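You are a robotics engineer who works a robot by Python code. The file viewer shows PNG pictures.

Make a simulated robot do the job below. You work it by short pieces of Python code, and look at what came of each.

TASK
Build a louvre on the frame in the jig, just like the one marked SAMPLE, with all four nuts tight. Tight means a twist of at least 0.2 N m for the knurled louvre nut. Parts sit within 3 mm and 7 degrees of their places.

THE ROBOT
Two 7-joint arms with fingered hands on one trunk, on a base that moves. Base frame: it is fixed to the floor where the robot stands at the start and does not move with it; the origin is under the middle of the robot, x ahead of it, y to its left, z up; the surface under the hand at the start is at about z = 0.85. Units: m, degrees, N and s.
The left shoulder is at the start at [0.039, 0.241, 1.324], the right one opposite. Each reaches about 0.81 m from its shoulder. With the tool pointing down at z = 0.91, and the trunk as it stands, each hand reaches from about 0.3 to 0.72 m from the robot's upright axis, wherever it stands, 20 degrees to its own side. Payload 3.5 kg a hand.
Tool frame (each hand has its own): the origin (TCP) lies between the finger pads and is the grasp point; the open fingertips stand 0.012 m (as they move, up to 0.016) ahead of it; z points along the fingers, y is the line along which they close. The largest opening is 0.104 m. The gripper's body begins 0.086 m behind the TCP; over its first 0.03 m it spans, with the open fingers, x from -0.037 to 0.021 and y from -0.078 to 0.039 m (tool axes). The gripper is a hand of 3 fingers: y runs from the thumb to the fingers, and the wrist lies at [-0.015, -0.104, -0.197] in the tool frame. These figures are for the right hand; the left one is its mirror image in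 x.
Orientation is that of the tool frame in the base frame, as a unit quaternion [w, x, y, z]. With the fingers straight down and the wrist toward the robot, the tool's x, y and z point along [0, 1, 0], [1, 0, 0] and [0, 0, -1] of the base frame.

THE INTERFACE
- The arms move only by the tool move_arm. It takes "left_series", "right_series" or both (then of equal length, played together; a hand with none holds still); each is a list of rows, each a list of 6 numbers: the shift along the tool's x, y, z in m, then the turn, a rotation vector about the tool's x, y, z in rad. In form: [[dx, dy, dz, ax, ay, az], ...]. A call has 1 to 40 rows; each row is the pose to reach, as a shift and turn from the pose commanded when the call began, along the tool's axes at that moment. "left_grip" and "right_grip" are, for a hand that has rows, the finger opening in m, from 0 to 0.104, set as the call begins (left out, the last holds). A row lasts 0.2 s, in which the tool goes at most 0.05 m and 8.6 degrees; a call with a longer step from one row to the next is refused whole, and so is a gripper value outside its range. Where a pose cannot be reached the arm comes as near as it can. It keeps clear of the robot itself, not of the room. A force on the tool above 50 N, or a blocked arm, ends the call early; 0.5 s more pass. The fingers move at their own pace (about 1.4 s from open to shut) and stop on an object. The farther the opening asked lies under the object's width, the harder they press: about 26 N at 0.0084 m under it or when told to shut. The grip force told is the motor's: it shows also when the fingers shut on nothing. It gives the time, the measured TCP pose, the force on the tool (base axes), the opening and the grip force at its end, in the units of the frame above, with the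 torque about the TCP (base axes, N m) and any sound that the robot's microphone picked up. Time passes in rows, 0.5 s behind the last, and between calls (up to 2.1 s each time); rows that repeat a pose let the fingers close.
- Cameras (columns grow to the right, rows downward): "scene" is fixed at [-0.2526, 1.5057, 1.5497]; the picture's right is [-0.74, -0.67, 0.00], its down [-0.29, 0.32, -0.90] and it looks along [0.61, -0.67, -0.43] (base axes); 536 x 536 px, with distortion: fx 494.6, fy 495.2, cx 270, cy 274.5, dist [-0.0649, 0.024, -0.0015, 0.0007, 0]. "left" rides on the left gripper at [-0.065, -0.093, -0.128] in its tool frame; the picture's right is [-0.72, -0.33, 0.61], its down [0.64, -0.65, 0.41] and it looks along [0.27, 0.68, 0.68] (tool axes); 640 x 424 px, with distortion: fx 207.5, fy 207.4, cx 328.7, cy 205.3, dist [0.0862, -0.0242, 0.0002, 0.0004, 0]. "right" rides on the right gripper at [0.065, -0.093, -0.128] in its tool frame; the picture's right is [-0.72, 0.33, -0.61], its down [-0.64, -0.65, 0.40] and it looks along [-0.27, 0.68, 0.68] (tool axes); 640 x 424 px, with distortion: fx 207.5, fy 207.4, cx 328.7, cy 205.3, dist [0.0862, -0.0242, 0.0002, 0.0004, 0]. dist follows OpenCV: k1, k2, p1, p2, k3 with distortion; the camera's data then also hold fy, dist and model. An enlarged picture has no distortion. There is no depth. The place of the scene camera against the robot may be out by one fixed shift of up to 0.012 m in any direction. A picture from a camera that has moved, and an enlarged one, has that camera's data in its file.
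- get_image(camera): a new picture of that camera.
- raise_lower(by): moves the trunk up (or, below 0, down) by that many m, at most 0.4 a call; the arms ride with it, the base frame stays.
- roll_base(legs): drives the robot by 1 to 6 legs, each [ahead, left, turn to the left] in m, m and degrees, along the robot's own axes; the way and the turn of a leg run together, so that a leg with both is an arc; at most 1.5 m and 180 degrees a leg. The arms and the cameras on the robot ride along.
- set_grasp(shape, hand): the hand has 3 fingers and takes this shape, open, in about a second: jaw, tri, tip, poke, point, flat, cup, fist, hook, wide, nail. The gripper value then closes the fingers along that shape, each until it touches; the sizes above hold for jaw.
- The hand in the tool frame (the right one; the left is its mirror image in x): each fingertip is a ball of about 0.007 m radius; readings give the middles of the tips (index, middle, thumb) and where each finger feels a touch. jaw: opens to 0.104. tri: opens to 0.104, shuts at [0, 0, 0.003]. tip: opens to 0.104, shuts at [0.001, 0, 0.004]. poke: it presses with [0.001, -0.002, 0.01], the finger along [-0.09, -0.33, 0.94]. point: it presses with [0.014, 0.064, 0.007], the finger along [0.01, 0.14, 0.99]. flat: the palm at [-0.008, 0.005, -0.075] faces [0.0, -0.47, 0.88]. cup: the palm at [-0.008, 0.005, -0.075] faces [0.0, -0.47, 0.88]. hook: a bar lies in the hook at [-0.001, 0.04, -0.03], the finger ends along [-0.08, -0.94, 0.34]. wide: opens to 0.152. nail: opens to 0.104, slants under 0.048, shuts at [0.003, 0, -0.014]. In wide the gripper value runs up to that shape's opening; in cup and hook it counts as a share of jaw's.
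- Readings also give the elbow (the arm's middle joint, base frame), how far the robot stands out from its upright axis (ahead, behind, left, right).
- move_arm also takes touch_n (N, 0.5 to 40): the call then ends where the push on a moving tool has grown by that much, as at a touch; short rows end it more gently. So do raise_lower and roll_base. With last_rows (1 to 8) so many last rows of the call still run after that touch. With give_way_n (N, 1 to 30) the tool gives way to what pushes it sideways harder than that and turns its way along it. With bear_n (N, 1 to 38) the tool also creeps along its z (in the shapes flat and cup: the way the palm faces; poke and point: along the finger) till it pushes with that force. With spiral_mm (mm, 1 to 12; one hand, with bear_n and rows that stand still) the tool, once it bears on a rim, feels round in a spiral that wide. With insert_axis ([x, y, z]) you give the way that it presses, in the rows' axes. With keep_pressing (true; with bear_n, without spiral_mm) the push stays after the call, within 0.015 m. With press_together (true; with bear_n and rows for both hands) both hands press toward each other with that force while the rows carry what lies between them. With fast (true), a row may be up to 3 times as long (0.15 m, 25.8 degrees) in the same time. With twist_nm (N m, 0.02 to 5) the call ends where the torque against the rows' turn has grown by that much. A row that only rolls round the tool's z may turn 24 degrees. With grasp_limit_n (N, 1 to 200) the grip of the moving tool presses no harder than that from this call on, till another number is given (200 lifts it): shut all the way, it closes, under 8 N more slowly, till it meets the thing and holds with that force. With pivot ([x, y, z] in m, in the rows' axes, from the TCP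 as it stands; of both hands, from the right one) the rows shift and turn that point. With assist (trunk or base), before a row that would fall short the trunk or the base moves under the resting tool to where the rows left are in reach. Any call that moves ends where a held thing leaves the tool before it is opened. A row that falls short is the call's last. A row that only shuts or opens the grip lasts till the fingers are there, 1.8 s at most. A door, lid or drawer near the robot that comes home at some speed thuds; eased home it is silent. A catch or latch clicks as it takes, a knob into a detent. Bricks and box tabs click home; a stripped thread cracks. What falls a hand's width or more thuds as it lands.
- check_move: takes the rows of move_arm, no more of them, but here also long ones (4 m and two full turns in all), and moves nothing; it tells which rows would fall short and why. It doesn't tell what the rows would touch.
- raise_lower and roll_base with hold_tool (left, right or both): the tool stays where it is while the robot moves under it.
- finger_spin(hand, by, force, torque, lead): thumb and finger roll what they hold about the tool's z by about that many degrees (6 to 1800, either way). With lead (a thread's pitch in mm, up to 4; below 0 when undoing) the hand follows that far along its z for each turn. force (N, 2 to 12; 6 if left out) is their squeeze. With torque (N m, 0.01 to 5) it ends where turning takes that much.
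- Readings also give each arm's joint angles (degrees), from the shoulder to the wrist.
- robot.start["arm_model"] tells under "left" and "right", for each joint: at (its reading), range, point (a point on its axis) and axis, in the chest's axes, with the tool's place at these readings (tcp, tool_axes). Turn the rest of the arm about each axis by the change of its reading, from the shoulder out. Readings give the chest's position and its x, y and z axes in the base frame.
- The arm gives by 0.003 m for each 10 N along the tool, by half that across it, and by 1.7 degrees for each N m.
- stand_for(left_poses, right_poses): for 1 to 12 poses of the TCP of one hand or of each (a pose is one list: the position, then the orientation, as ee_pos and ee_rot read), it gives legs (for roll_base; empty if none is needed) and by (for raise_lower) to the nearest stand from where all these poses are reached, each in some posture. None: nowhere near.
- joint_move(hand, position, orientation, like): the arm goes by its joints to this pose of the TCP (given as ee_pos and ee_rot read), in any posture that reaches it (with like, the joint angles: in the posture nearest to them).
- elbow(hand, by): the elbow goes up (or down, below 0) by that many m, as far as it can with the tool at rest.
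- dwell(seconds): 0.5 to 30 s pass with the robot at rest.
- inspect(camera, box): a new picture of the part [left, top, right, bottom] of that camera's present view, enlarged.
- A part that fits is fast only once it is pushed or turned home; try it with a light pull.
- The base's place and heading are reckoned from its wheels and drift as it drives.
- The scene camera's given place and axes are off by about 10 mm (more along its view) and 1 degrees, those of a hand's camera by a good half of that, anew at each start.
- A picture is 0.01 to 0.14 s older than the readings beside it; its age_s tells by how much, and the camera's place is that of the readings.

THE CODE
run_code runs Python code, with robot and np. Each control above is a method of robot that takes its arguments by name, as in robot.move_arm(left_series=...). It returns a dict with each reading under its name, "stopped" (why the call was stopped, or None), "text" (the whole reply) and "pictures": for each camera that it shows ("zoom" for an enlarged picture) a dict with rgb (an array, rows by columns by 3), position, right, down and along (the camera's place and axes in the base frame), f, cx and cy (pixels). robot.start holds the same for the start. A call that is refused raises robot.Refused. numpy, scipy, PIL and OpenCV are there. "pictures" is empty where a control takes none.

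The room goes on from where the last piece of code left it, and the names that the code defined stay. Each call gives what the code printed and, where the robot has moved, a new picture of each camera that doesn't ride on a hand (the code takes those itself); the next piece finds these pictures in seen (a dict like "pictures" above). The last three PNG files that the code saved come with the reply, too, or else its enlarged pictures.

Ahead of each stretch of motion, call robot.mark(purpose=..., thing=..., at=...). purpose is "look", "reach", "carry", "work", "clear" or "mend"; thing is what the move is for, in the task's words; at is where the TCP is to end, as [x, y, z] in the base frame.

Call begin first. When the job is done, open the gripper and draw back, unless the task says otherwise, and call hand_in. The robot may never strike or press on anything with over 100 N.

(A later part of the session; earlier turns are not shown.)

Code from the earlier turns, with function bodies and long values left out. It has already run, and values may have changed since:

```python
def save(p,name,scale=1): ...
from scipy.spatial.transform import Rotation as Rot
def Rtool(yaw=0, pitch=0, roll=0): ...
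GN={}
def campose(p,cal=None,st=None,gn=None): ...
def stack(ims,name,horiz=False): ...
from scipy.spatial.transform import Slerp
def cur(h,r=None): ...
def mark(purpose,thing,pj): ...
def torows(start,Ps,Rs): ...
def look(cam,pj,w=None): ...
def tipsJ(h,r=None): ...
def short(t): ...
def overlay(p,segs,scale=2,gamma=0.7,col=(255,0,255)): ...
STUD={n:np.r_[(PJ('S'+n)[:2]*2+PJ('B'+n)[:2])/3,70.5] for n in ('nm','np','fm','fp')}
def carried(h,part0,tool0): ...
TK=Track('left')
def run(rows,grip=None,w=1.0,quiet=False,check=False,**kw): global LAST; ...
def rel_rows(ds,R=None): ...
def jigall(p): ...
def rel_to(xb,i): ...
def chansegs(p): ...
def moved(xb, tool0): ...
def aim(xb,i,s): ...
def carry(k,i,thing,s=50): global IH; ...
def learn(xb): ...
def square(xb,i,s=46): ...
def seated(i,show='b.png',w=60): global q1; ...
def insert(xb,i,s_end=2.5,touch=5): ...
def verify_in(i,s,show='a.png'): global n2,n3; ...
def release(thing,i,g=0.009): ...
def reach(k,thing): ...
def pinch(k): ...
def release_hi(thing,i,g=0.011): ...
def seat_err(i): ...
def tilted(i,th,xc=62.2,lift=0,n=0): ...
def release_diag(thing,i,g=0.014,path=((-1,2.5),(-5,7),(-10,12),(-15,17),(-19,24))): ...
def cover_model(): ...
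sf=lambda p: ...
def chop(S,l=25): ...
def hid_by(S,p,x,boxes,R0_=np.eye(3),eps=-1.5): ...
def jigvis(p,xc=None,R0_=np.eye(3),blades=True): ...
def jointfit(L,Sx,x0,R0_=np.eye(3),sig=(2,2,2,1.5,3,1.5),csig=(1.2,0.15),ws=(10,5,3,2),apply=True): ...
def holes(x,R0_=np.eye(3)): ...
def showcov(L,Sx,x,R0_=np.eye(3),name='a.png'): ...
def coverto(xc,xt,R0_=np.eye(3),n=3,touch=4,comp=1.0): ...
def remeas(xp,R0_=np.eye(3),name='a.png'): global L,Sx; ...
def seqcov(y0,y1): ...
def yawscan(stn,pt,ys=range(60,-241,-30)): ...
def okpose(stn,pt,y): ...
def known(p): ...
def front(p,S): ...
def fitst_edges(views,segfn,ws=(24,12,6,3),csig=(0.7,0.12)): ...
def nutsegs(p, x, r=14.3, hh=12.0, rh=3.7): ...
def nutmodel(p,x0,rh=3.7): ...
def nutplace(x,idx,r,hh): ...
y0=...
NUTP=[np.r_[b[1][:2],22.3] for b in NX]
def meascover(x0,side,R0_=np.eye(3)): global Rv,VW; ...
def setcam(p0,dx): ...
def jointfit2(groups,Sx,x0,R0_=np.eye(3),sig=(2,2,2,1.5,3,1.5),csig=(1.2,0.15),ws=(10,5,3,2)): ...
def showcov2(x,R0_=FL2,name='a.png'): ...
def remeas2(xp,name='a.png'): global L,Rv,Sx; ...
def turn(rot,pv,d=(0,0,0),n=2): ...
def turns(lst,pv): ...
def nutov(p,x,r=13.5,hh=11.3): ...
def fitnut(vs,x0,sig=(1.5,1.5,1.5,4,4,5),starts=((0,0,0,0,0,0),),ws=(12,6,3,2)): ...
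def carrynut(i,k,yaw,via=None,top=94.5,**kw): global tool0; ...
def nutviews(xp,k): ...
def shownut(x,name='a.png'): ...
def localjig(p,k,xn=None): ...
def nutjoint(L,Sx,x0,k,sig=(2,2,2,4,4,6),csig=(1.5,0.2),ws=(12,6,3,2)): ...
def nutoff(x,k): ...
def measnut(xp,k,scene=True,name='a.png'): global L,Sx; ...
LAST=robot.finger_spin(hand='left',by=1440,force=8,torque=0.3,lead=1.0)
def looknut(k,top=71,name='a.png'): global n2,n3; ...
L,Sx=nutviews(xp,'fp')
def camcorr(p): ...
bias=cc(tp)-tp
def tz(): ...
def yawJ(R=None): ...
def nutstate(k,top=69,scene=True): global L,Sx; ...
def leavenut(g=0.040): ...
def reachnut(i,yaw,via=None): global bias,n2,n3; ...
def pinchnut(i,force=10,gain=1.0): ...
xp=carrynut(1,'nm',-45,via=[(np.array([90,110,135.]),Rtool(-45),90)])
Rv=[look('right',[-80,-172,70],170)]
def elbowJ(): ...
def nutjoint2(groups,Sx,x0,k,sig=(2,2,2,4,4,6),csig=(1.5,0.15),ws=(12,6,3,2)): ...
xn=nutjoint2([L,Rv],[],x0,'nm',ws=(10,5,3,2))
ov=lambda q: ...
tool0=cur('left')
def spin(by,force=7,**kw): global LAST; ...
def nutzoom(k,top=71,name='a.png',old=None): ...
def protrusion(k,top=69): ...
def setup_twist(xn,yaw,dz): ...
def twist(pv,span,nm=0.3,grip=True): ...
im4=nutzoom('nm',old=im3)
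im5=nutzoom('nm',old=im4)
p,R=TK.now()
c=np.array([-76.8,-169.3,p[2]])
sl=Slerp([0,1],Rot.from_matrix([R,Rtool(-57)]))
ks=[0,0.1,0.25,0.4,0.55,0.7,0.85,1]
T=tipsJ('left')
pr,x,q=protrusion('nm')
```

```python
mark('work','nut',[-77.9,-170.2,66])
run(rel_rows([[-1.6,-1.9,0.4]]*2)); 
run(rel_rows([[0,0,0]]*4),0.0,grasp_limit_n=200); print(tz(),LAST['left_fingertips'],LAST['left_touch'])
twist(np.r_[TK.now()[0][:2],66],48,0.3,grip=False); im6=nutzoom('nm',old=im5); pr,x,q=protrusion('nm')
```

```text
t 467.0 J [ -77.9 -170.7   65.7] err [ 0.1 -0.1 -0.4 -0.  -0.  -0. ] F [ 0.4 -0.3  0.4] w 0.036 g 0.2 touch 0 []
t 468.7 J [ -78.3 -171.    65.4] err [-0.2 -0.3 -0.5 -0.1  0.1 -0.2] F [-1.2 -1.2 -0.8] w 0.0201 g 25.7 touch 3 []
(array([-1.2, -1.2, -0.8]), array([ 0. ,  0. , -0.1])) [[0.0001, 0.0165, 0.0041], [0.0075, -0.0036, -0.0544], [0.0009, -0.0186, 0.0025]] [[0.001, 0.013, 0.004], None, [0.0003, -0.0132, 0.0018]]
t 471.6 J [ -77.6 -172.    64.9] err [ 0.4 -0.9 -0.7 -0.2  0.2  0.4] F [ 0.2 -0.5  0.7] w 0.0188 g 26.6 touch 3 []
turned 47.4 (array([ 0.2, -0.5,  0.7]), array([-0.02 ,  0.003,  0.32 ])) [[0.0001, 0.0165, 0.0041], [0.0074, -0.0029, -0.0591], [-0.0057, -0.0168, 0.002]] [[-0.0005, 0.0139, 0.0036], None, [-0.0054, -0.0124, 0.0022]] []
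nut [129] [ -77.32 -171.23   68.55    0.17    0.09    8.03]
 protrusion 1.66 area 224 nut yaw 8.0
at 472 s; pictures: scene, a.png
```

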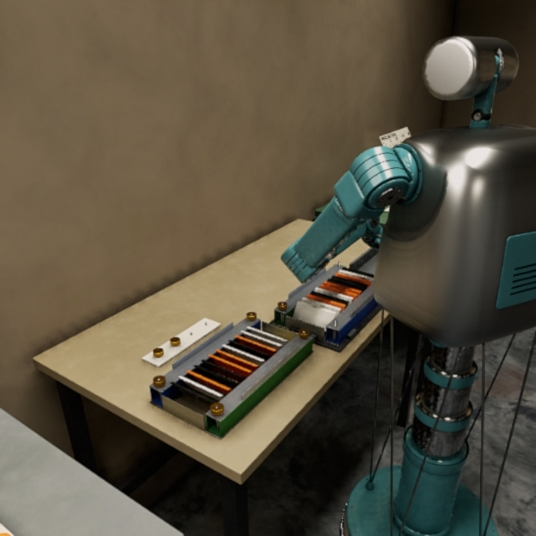

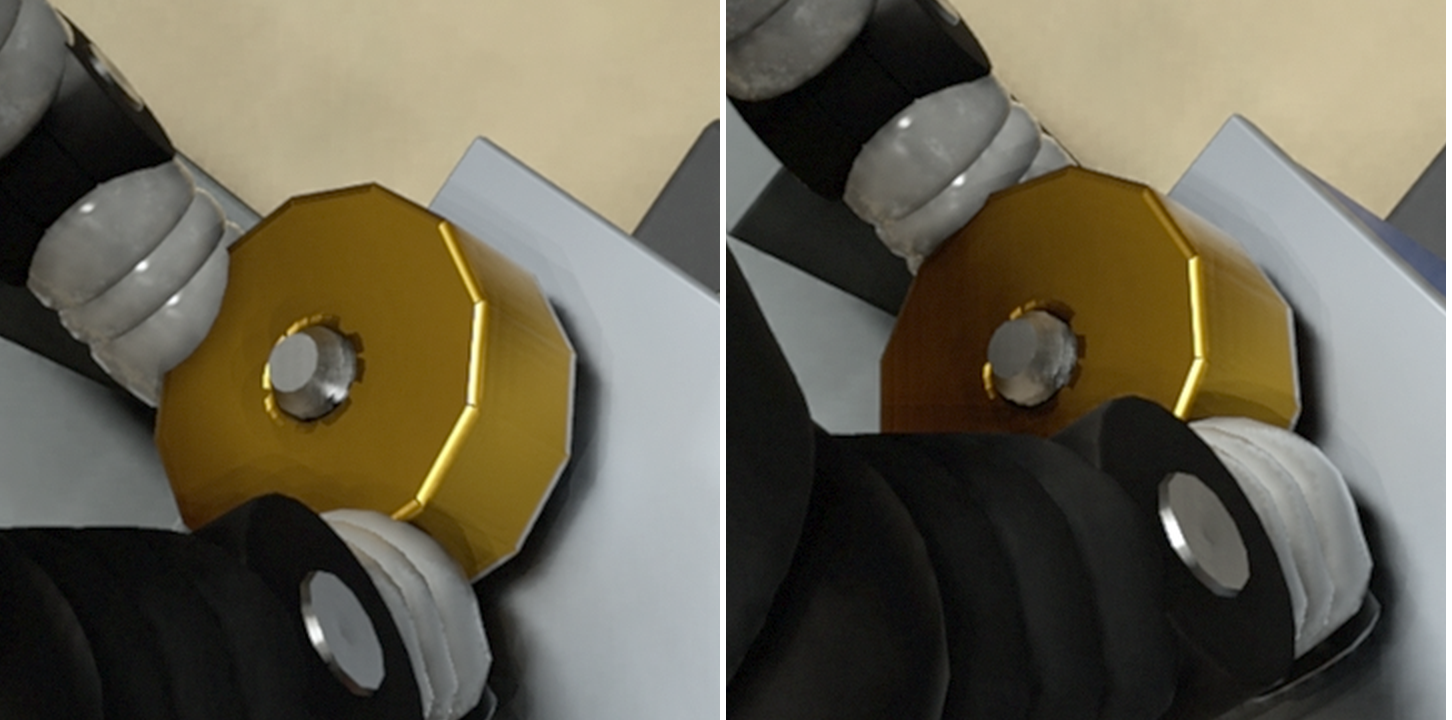

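```python
leavenut()
pr,x,q=protrusion('nm')
p,R=TK.now()
reachnut(2,-45,via=[(p+[25,35,34],Rtool(-98),30),(np.array([110,150,135.]),Rtool(-62),90)]); print(LAST.get('left_touch'),elbowJ())
```

```text
t 473.6 J [ -79.1 -170.1   88.6] err [-0.9  0.8  0.8 -0.1  0.2  0. ] F [0.6 0.2 0.2] w 0.0408 g 0.1 touch 0 []
None
nut [178] [ -78.5  -170.53   68.9     0.13    0.39    6.41]
 protrusion 1.86 area 325 nut yaw 6.4
t 478.3 J [252.4 409.9  21.8] err [ 0.4  0.3  0.3  0.2  0.3 -0.1] F [-0.4  0.1  0.1] w 0.0408 g 0.2 touch 0 []
nut [211] [250.27 409.36  22.62   0.06   0.09  -0.34]
bias [ 0.6  0.9 -0.3] tips [[21.1, -18.7, -4.9], [5.6, 9.4, 47.2], [-19.0, 20.1, -3.7]]
None [-15. 484. 412.]
at 478 s; pictures: scene, a.png
```

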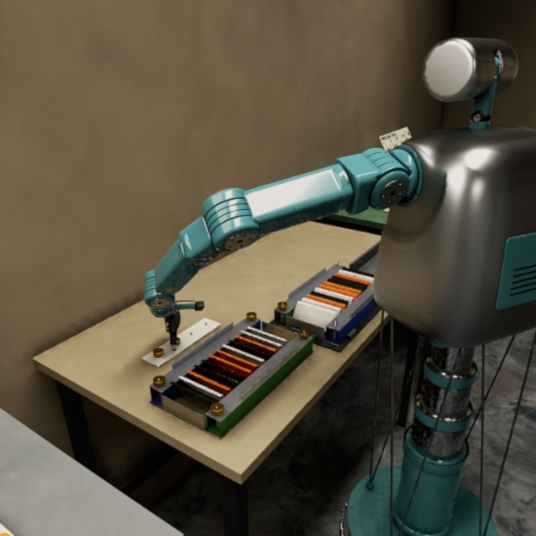

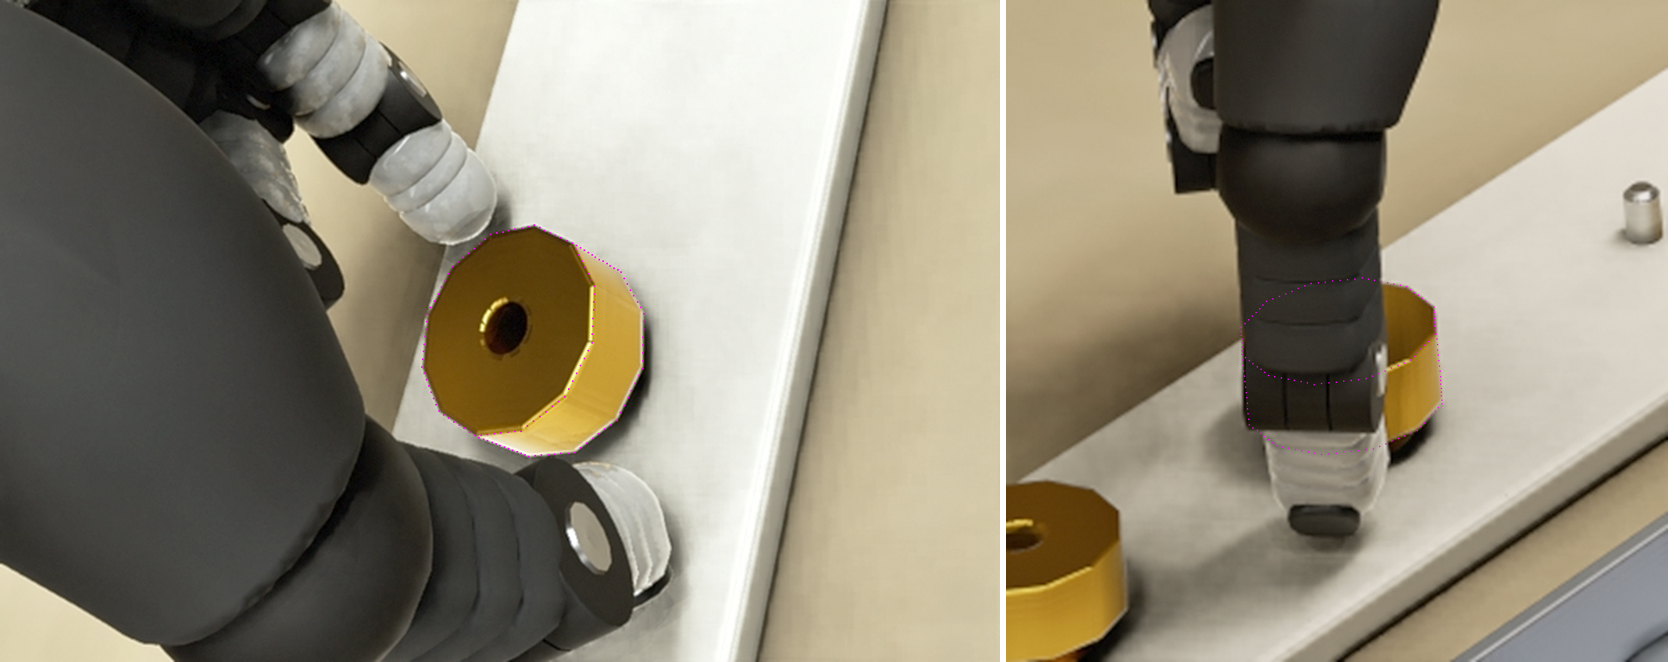

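```python
bias=bias+[0.5,0.5,0]; pinchnut(2)
p,R=TK.now(); c=np.r_[STUD['fm'][:2],66]
print(short(robot.check_move(left_series=torows((p,R),[p+[0,0,90],np.array([150,110,130.]),c+[0,0,40],c,c,c,c],[R,Rtool(-65),Rtool(-90),Rtool(-90),Rtool(-70),Rtool(-110),Rtool(-135)]))['text']))
xp=carrynut(2,'fm',-90,via=[(np.array([160,110,130.]),Rtool(-66),90)]); print(xp,elbowJ())
xn=measnut(xp,'fm',scene=False)
Rv=[look('right',[80,-168,75],120)]; overlay(Rv[0],front(Rv[0],np.concatenate([nutov(Rv[0],xn),localjig(Rv[0],'fm',xn)]))).save('b.png')
```

```text
t 479.5 J [250.4 408.6  20.7] err [-0.1  0.1  0.2  0.2  0.2 -0.1] F [-0.2 -0.1 -0.2] w 0.0237 g 9.7 touch 3 []
[-1.6 -1.2 -1. ] [[0.0004, 0.0174, 0.0036], [0.0087, -0.0042, -0.048], [0.0001, -0.0212, 0.0032]] [[13.1, -12.3, -5.6], [4.0, 8.6, 46.1], [-14.3, 14.9, -5.0]] [[-0.0017, 0.0119, 0.0031], None, [-0.001, -0.0144, 0.0029]]
ok
t 483.9 J [  77.1 -169.5   91.6] err [-1.2 -0.6 -1.   0.1  0.2 -0.2] F [ 1.4  0.5 -0.4] w 0.0217 g 4.0 touch 3 []
Traceback (most recent call last):
  File "code176", line 4, in <module>
    xp=carrynut(2,'fm',-90,via=[(np.array([160,110,130.]),Rtool(-66),90)]); print(xp,elbowJ())
  File "code153", line 8, in carrynut
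    flow(W,step=42,ease=(0.15,0.1),**kw); assert LAST['left_grip_force']>5
                                                 ^^^^^^^^^^^^^^^^^^^^^^^^^
AssertionError
at 484 s; pictures: scene
```

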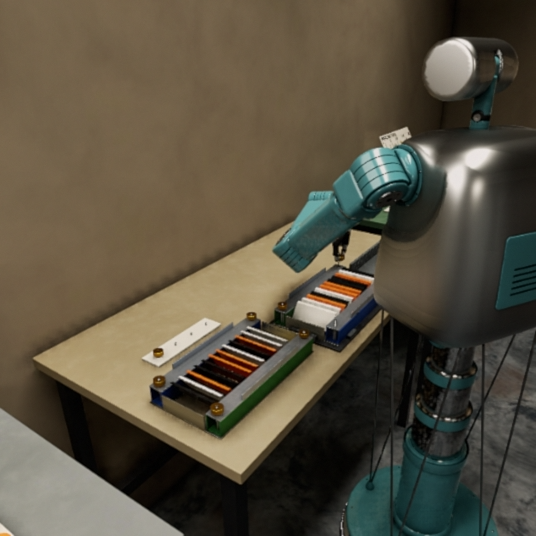

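```python
print(LAST['left_fingertips'],LAST['left_touch'],elbowJ())
t,Rn=carried('left',(NUTP[2],np.eye(3)),tool0); xp=np.r_[t,0,0,np.degrees(np.arctan2(Rn[1,0],Rn[0,0]))]; print(xp)
xn=measnut(xp,'fm',scene=True)
Rv=[look('right',[80,-168,75],120)]; overlay(Rv[0],front(Rv[0],np.concatenate([nutov(Rv[0],xn),localjig(Rv[0],'fm',xn)]))).save('b.png')
```

```text
[[0.0001, 0.0165, 0.0034], [0.0092, -0.0029, -0.058], [-0.001, -0.0197, 0.0035]] [[-0.0013, 0.0111, 0.0044], None, [-0.0028, -0.015, 0.003]] [ 19. 203. 256.]
[  78.6194 -168.7075   93.1895    0.        0.      -44.9953]
n 206 median 0.45 inl 0.76 x [ 1.61 -1.89 -2.2  -0.12  0.1   0.04] sd [0.44 0.51 0.4  0.15 0.15 0.08]
nut [170] [  74.57 -166.18   93.32    1.37    0.01  -44.36]
 left only (array([-5.49,  2.22,  5.03]), array([1.4, 0. ]))
n 479 median 0.34 inl 0.92 x [  74.17 -166.01   93.57    0.96   -0.21  -44.09    1.01   -0.      0.12   -0.05    0.34    0.05] sd [0.09 0.18 0.1  0.22 0.25 0.75 0.24 0.44 0.3  0.13 0.09 0.07]
 joint (array([-5.82,  2.27,  5.28]), array([ 1. , -0.2]))
at 484 s; pictures: a.png, b.png
```

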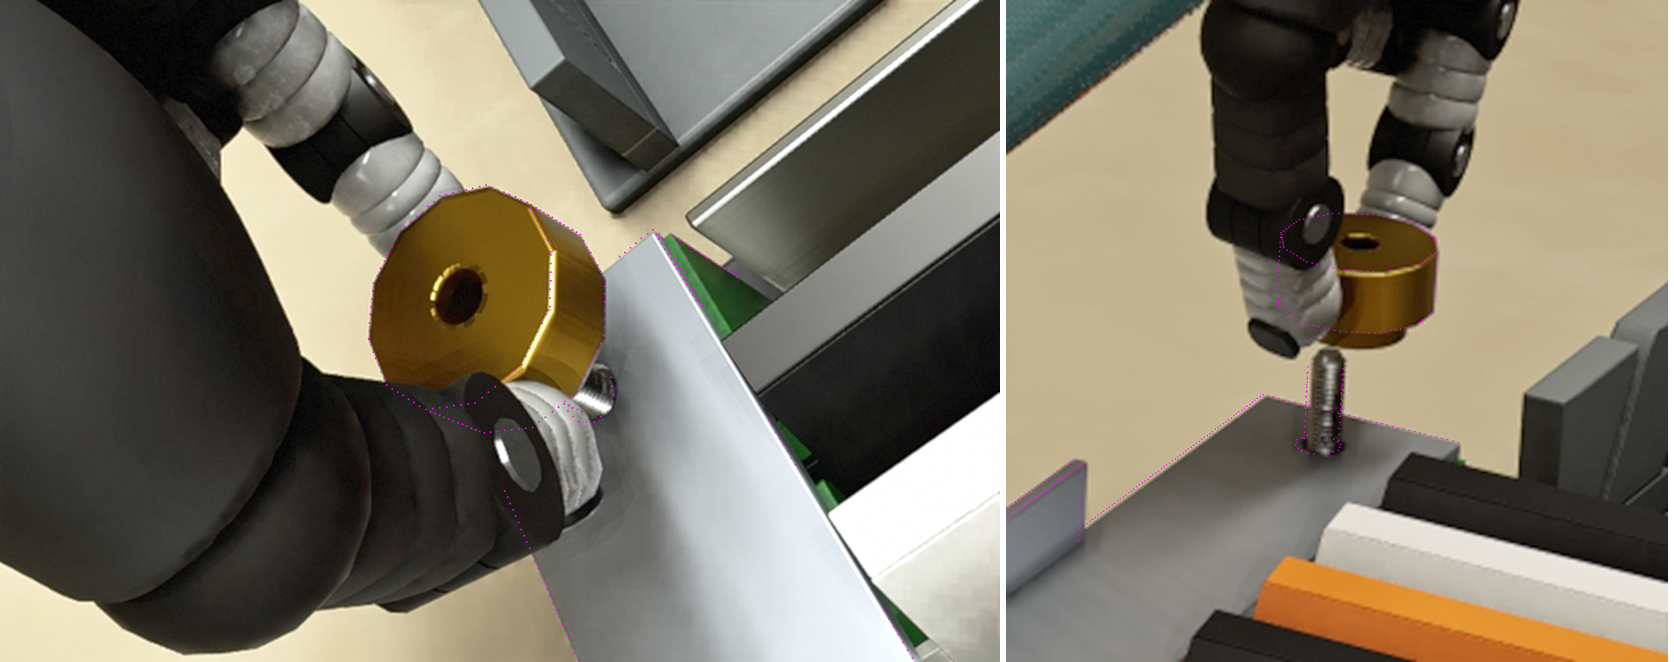

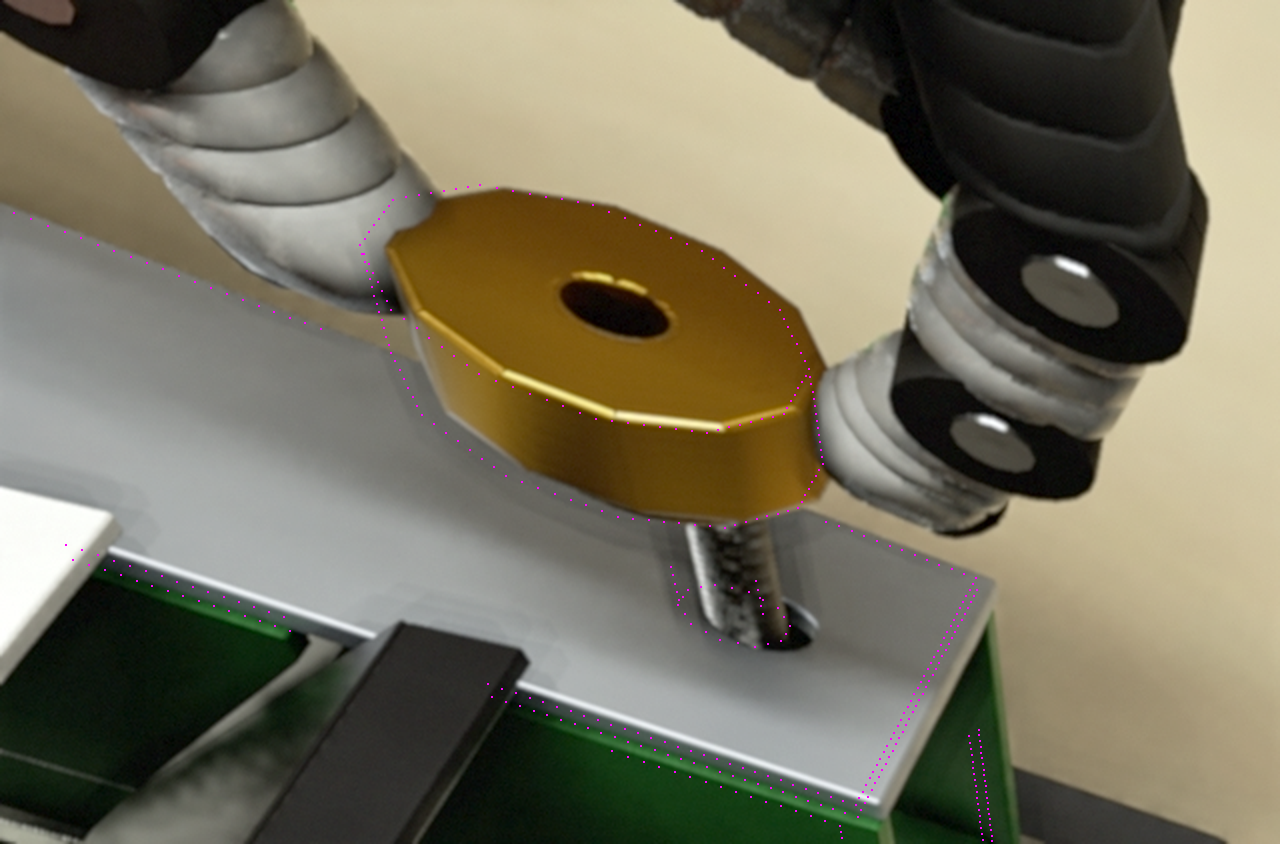

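```python
tool0=cur('left'); gl=GN[L[0]['_k']].copy()
run(rel_rows([[3.4,-1.3,-0.8],[5.3,-2.2,-2.0]]),touch_n=3)
t,Rn=carried('left',(xn[:3],np.eye(3)),tool0); xp=np.r_[t,xn[3:]]; print(nutoff(xp,'fm'))
def measnut2(xp,k,gl,scene=True,name='a.png'):
    global L,Sx
    L,Sx=nutviews(xp,k); campose(L[0]); GN[L[0]['_k']]=gl.copy()
    x=nutjoint(L,Sx if scene else [],xp,k,csig=(0.8,0.15),ws=(12,6,3,2)); print(' joint',nutoff(x,k))
    ov=lambda q: overlay(q,front(q,np.concatenate([nutov(q,x),localjig(q,k,x)])))
    stack([ov(L[0]).resize((1000,662)),ov(Sx[0]).resize((662,662))],name,True); return x
xn=measnut2(xp,'fm',gl)
```

```text
t 484.6 J [  83.9 -171.1   89.9] err [ 0.3  0.1 -0.5  0.1  0.1 -0.2] F [-0.6  0.3 -0.4] w 0.022 g 4.7 touch 3 []
(array([1.01, 0.7 , 3.58]), array([ 1. , -0.2]))
n 517 median 0.34 inl 0.9 x [  79.64 -167.88   91.56    0.67   -0.19  -44.16    0.78   -0.55    1.13   -0.05   -0.03   -0.08] sd [0.08 0.14 0.08 0.2  0.25 0.76 0.22 0.33 0.24 0.1  0.08 0.06]
 joint (array([-0.36,  0.31,  3.26]), array([ 0.7, -0.2]))
at 485 s; pictures: scene, a.png
```

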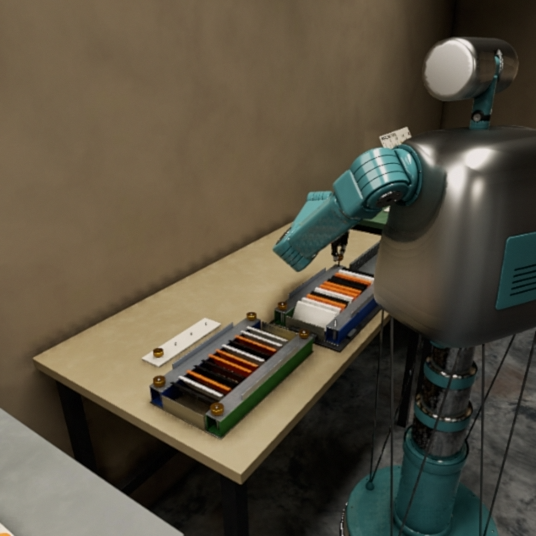

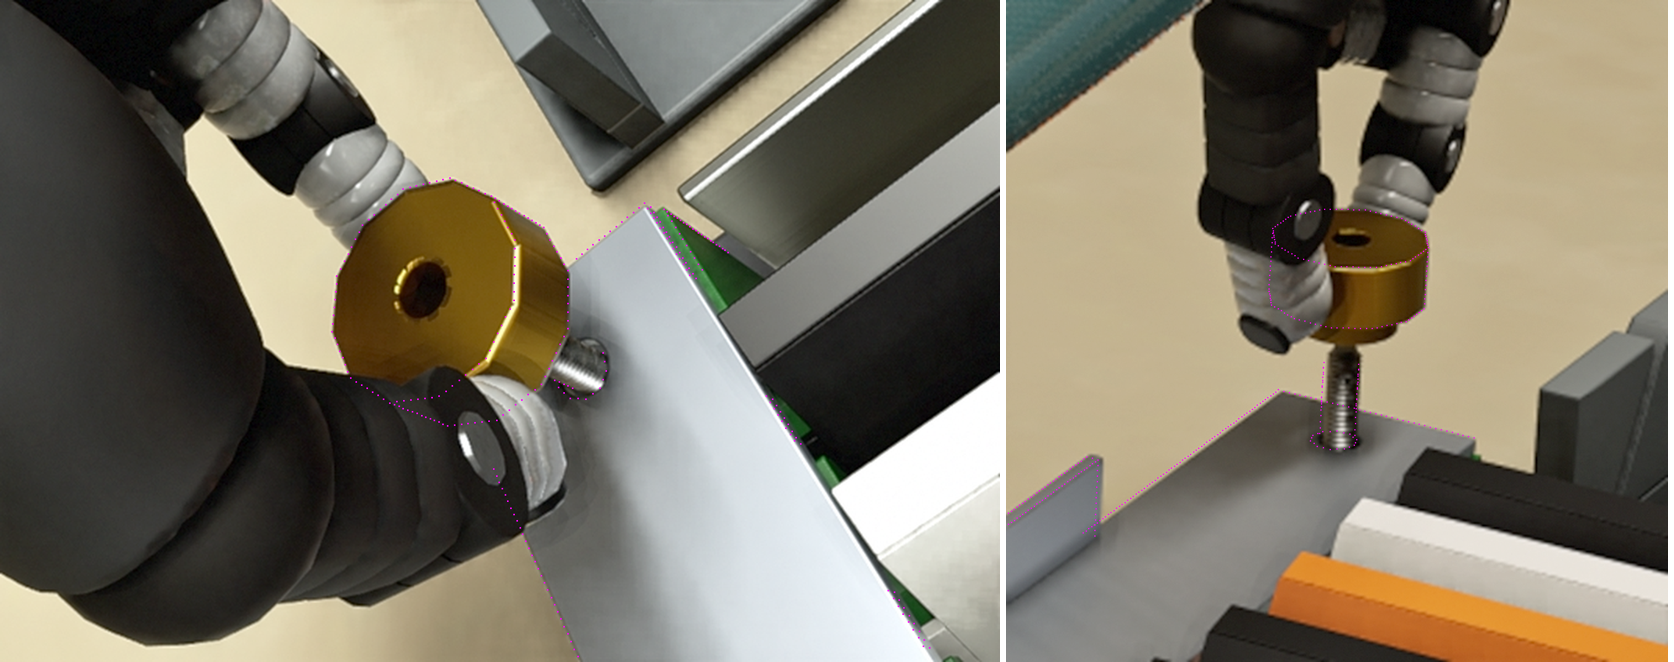

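```python
run(rel_rows([[0.1,-0.2,-z] for z in (3,6,9.5,13,16,18.5,20.5)]),touch_n=2.5)
print(LAST['left_touch'],LAST['left_fingertips']); pr,x,q=protrusion('fm',73); print(cur('left')[0]); looknut('fm',73)
```

```text
STOP/RESET stopped in row 7 (left hand): the force on the tool changed by as much as was asked; the commanded pose now lies on the row's line, as far along as the tool got
t 486.7 J [  82.9 -170.4   72.6] err [0. 0. 0. 0. 0. 0.] F [ 2.4 -1.  -0.9] w 0.0211 g 5.9 touch 3 []
[[-0.001, 0.0126, 0.0036], None, [-0.0011, -0.0139, 0.0025]] [[0.0001, 0.0165, 0.0034], [0.0094, -0.0028, -0.0577], [-0.0001, -0.0183, 0.0023]]
nut [158] [  81.6  -169.54   71.99    0.25    0.02  -12.68]
 protrusion -1.96 area 354 nut yaw 17.3
[  82.9353 -170.431    72.5845]
at 487 s; pictures: scene, a.png
```

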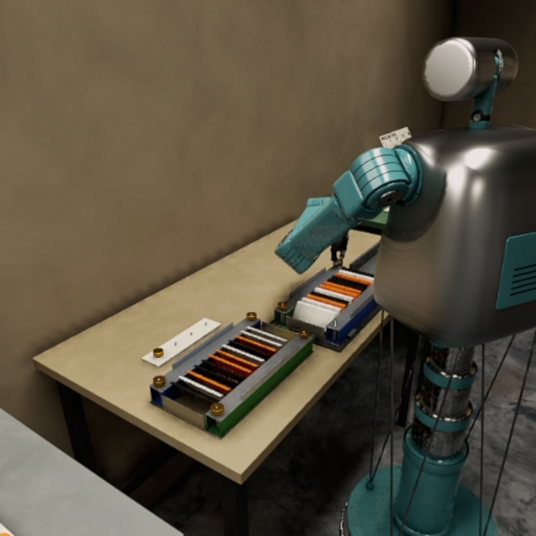

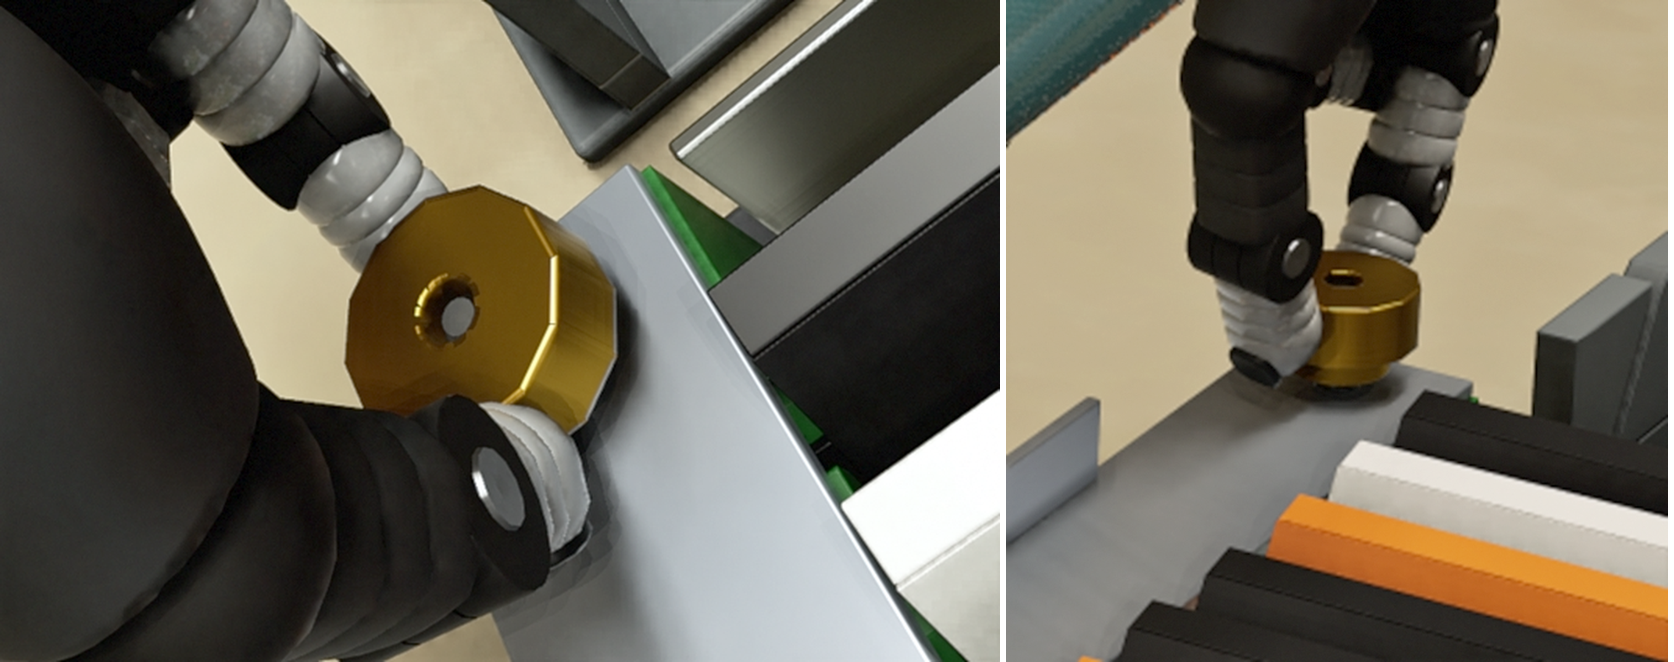

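```python
mark('work','nut',cur('left')[0]+[0,0,-4])
spin(480,force=8); pr,x,q=protrusion('fm',71.5); im1=nutzoom('fm',name=None)
def follow(x,dz):
    p,R=TK.now(); d=np.r_[np.clip(0.6*(x[:2]-p[:2]),-1.5,1.5),dz]; print('follow',np.round(d,1)); run(rel_rows([d]))
if pr>-1.5:
    follow(x,-3.0); spin(480,force=8); pr,x,q=protrusion('fm',70)
im2=nutzoom('fm',old=im1); print(cur('left')[0])
```

```text
dt 24.4 stopped None rolled 459.0 strokes 12 moved [-0.4  0.2  0.3] yaw -90.2 w 0.025 [[-0.0098, 0.0197, 0.0041], [0.0085, -0.0029, -0.0515], [0.008, -0.0212, 0.0026]] None ['fingers rolled: 459.0', 'strokes: 12']
nut [194] [  81.74 -169.8    70.15    0.42   -0.03    6.56]
 protrusion -0.52 area 382 nut yaw 6.6
follow [-0.5  0.3 -3. ]
t 511.8 J [  84.3 -170.1   69.7] err [ 0.6 -0.  -0.1 -0.   0.   0. ] F [-0.3 -0.6 -0.5] w 0.0273 g 0.0 touch 0 []
dt 26.6 stopped None rolled 464.0 strokes 12 moved [-0.3  0.1 -0.1] yaw -90.2 w 0.0251 [[-0.0071, 0.0203, 0.0037], [0.0078, -0.0029, -0.052], [0.0081, -0.0224, 0.0023]] None ['fingers rolled: 464.0', 'strokes: 12']
nut [207] [  82.02 -170.17   69.75    0.22    0.05    6.92]
 protrusion 1.3 area 386 nut yaw 6.9
[  84.0222 -170.0084   69.5845]
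at 538 s; pictures: scene, a.png
```

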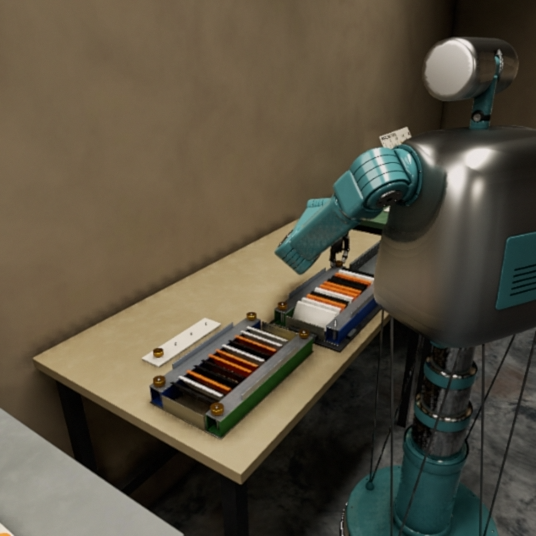

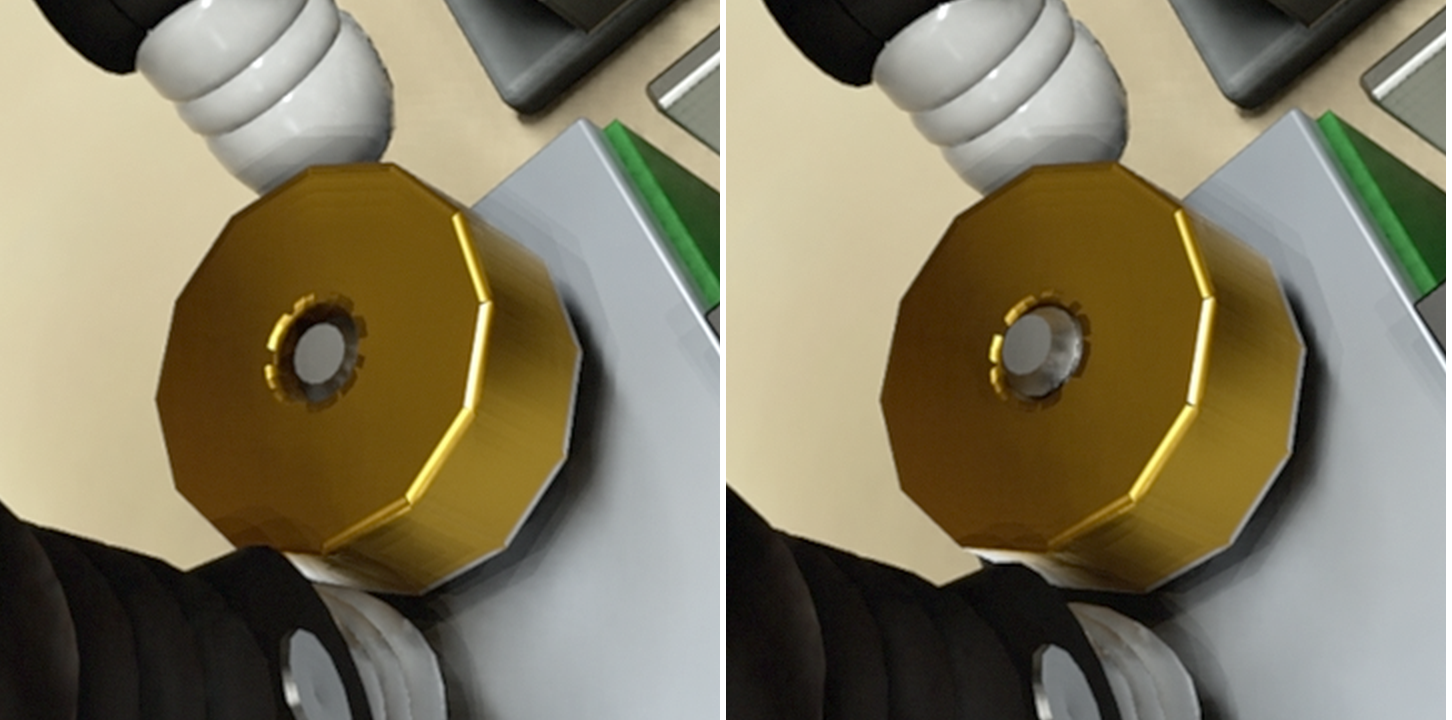

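```python
spin(270,force=10,torque=0.1); pr,x,q=protrusion('fm',69); im3=nutzoom('fm',old=im2); print(cur('left')[0],tipsJ('left').round(1).tolist())
xs=nutstate('fm'); cc=camcorr(L[0]); tp=cur('left')[0]; print('bias',cc(tp)-tp)
```

```text
dt 22.8 stopped None rolled 267.0 strokes 10 moved [ 0.1 -0.1  0.1] yaw -90.2 w 0.0267 [[-0.0016, 0.0212, 0.0033], [0.0078, -0.0035, -0.0514], [0.0006, -0.0223, 0.0027]] None ['fingers rolled: 267.0', 'strokes: 10']
nut [181] [  82.68 -171.31   67.86    0.88    0.29   -9.08]
 protrusion 1.5 area 376 nut yaw 20.9
[  84.1039 -170.1238   69.6845] [[82.4, -191.3, 66.3], [92.1, -166.8, 121.1], [84.8, -147.8, 67.0]]
nut [179, 135] [  79.86 -168.28   68.91    1.24   -1.04   -7.65]
bias [-2.3835  2.7701  0.8755]
at 561 s; pictures: scene, a.png
```

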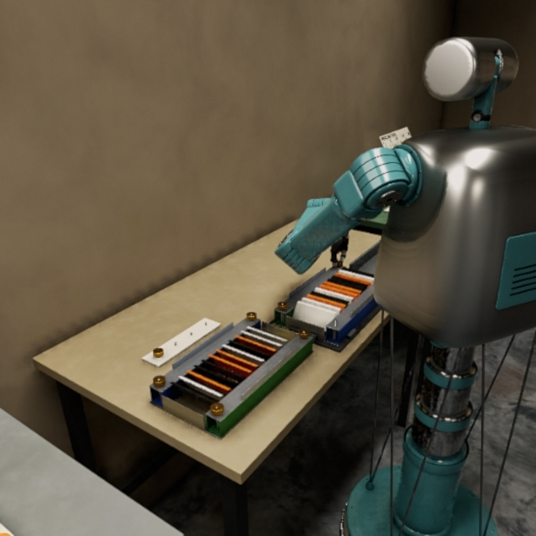

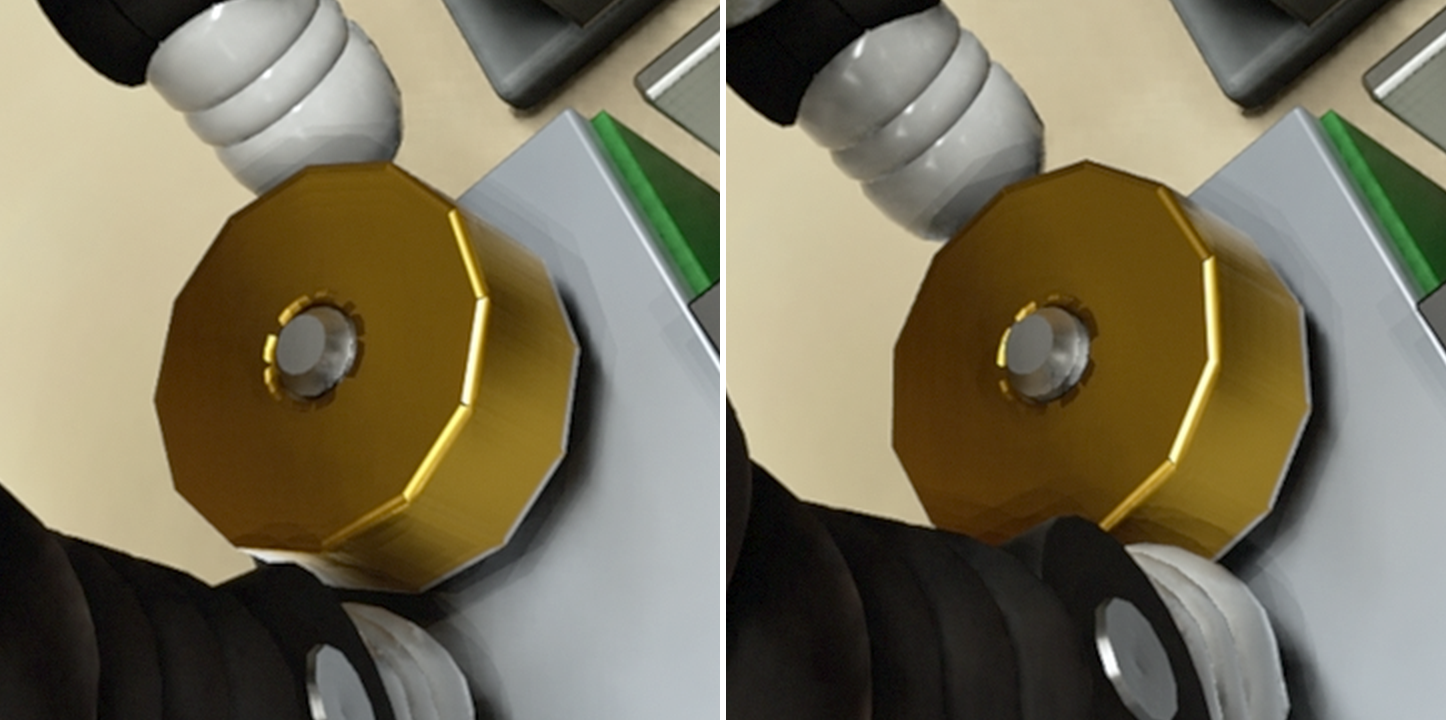

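```python
p,R=TK.now(); c=np.array([82.2,-171.3,66.0]); d=c-p; print(d)
run(torows((p,R),[p+d*0.5,c],[Rtool(-88.5),Rtool(-87)]),0.033,touch_n=2.5); print(LAST.get('left_touch'))
pr,x,q=protrusion('fm',69); T=tipsJ('left'); print((T[0]+T[2])/2)
looknut('fm',69)
```

```text
[-1.9039 -1.1762 -3.6845]
t 562.1 J [  81.5 -171.4   65.4] err [-0.2 -0.  -0.2 -0.1  0.   0.1] F [1.1 0.5 1.6] w 0.0307 g 0.0 touch 3 []
[None, None, [-0.003, -0.0272, 0.0117]]
nut [172] [  81.82 -170.35   68.15   -0.09    0.15   19.09]
 protrusion 1.37 area 73 nut yaw 19.1
[  81.2522 -171.5707   61.5856]
at 562 s; pictures: scene, a.png
```

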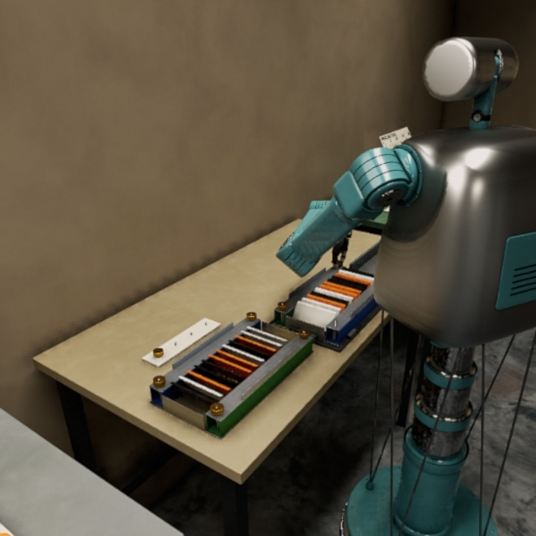

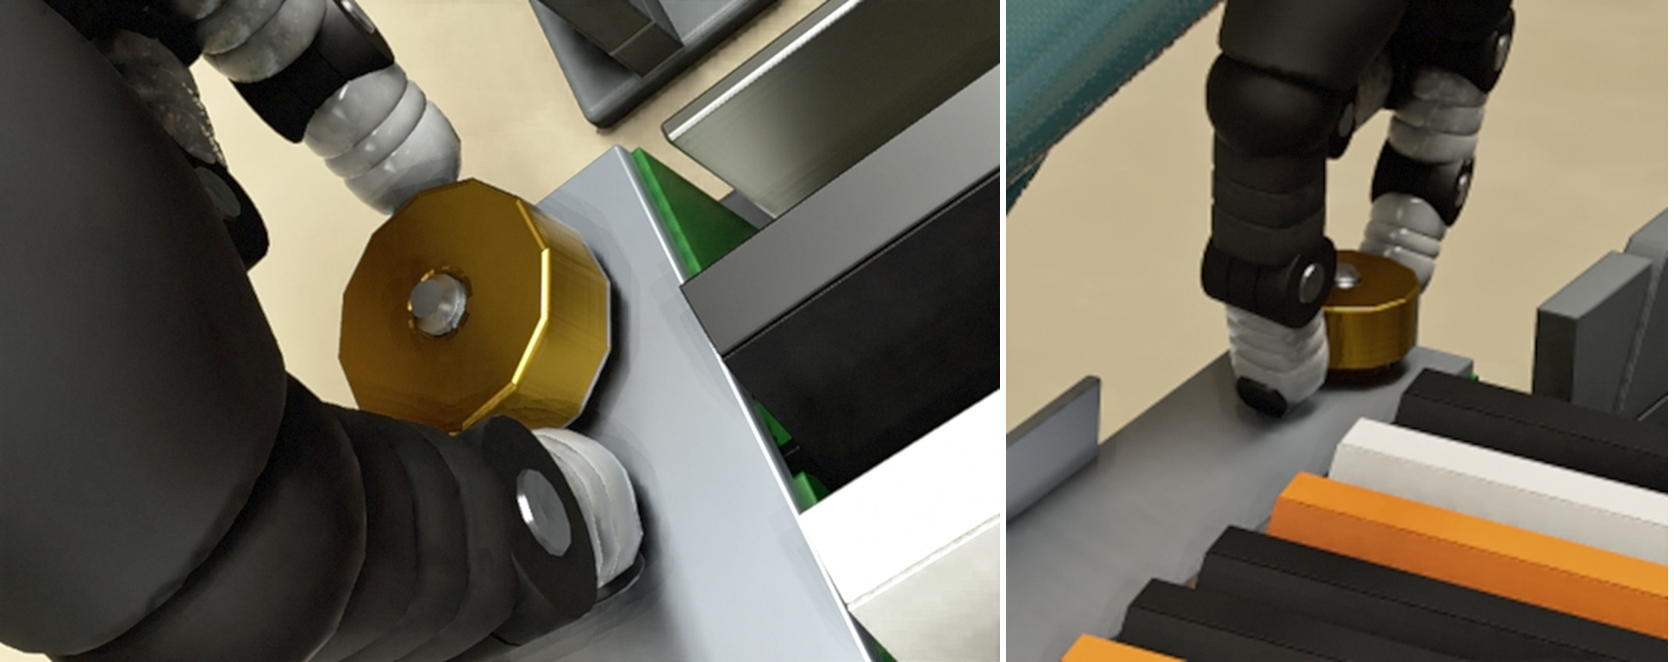

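```python
run(rel_rows([[0.4,0.6,1.3]]*4),0.0,grasp_limit_n=200); print(tz(),LAST['left_fingertips'],LAST['left_touch'])
twist(np.r_[TK.now()[0][:2],66],54,0.3,grip=False); im4=nutzoom('fm',old=im3); pr,x,q=protrusion('fm')
```

```text
t 563.4 J [  84.1 -170.8   66.9] err [ 1.2 -0.   0.  -0.  -0.   0.1] F [2.2 1.7 0.8] w 0.0188 g 25.9 touch 3 []
(array([2.2, 1.7, 0.8]), array([-0.018, -0.048,  0.03 ])) [[-0.0006, 0.0161, 0.0042], [0.0088, -0.0048, -0.0512], [-0.0002, -0.0176, 0.0032]] [[-0.0017, 0.0131, 0.0043], None, [-0.0028, -0.0133, 0.0031]]
t 565.7 J [  82.9 -171.3   65.6] err [-0.  -0.4 -0.9  0.  -0.2  0.1] F [-0.7 -1.2 -0.6] w 0.0187 g 26.1 touch 3 []
turned 54.0 (array([-0.7, -1.2, -0.6]), array([-0.081,  0.004,  0.19 ])) [[-0.0002, 0.0157, 0.0032], [0.009, -0.0026, -0.0593], [-0.0042, -0.0172, 0.0032]] [[-0.0008, 0.0122, 0.0037], None, [-0.004, -0.0117, 0.0032]] []
nut [120] [  82.22 -170.5    68.94    0.48   -0.06   27.87]
 protrusion 2.12 area 373 nut yaw 27.9
at 566 s; pictures: scene, a.png
```

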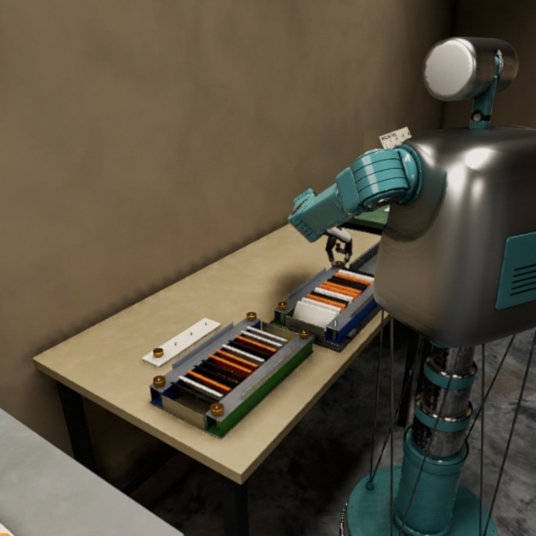

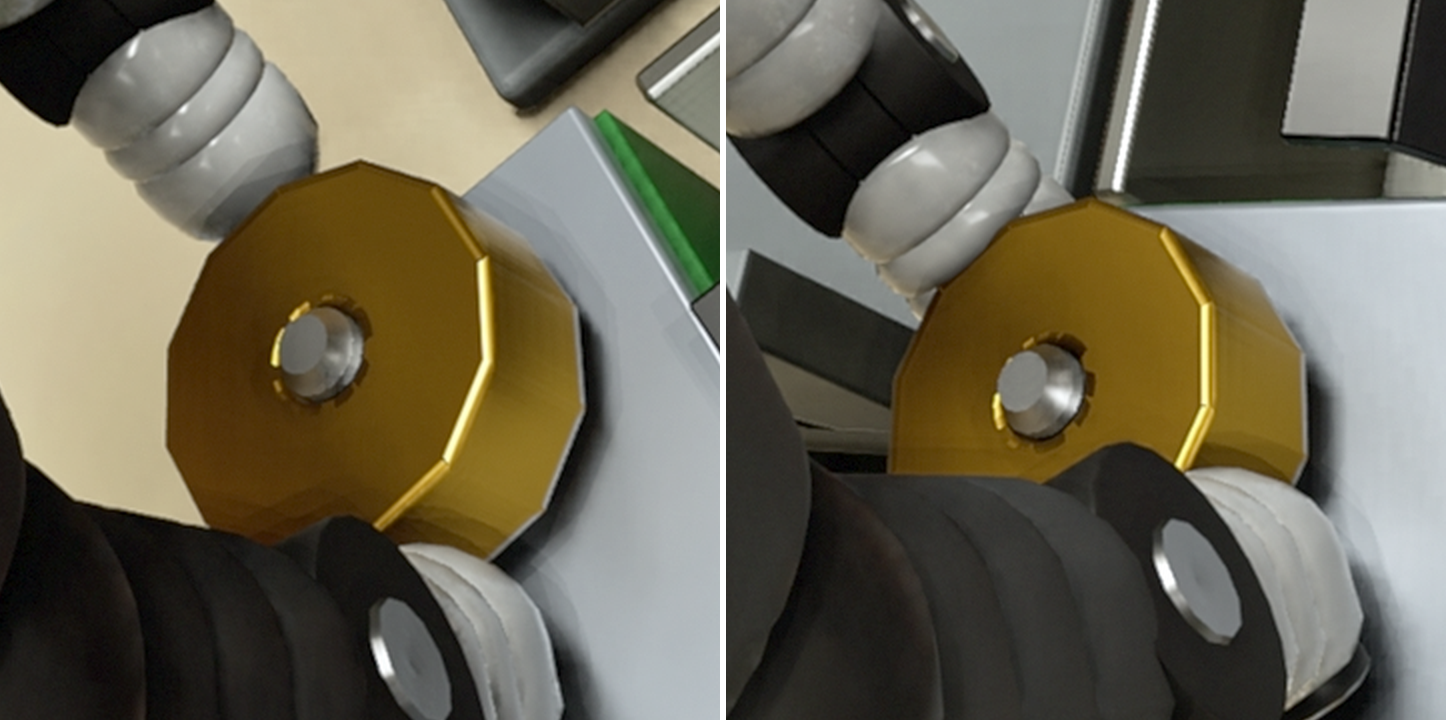

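```python
pv=np.r_[TK.now()[0][:2],66]
print(robot.check_move(left_series=turns([([0,0,-a],[0,0,0.4]) for a in (5,10,15,20,25,30)],pv))['text'])
y0=yawJ(); run(turns([([0,0,-a],[0,0,0.4]) for a in (5,10,15,20,25,30)],pv),twist_nm=0.16,check=True)
print('turned',round(y0-yawJ(),1),tz(),LAST['left_fingertips'],LAST['left_touch']); im5=nutzoom('fm',old=im4); pr,x,q=protrusion('fm')
```

```text
left hand would fall short: row 5, 6 (row 5: the arm is stretched; short by 0.003 m and 7.0 degrees; the last pose is in reach with the trunk moved by -0.15 m; with assist the robot looks for a place from which the rows are in reach)
left fingertips at the last pose, as now bent (base frame): [[0.575, 0.304, 0.914], [0.596, 0.301, 0.977], [0.604, 0.319, 0.915]]
Traceback (most recent call last):
  File "code184", line 3, in <module>
    y0=yawJ(); run(turns([([0,0,-a],[0,0,0.4]) for a in (5,10,15,20,25,30)],pv),twist_nm=0.16,check=True)
               ~~~^^^^^^^^^^^^^^^^^^^^^^^^^^^^^^^^^^^^^^^^^^^^^^^^^^^^^^^^^^^^^^^^^^^^^^^^^^^^^^^^^^^^^^^
  File "code70", line 27, in run
    if not t.startswith('every row is in reach'): raise RuntimeError(t)
                                                  ^^^^^^^^^^^^^^^^^^^^^
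RuntimeError: left hand would fall short: row 5, 6 (row 5: the arm is stretched; short by 0.003 m and 7.0 degrees; the last pose is in reach with the trunk moved by -0.15 m; with assist the robot looks for a place from which the rows are in reach)
left fingertips at the last pose, as now bent (base frame): [[0.575, 0.304, 0.914], [0.596, 0.301, 0.977], [0.604, 0.319, 0.915]]
at 566 s; pictures: scene
```

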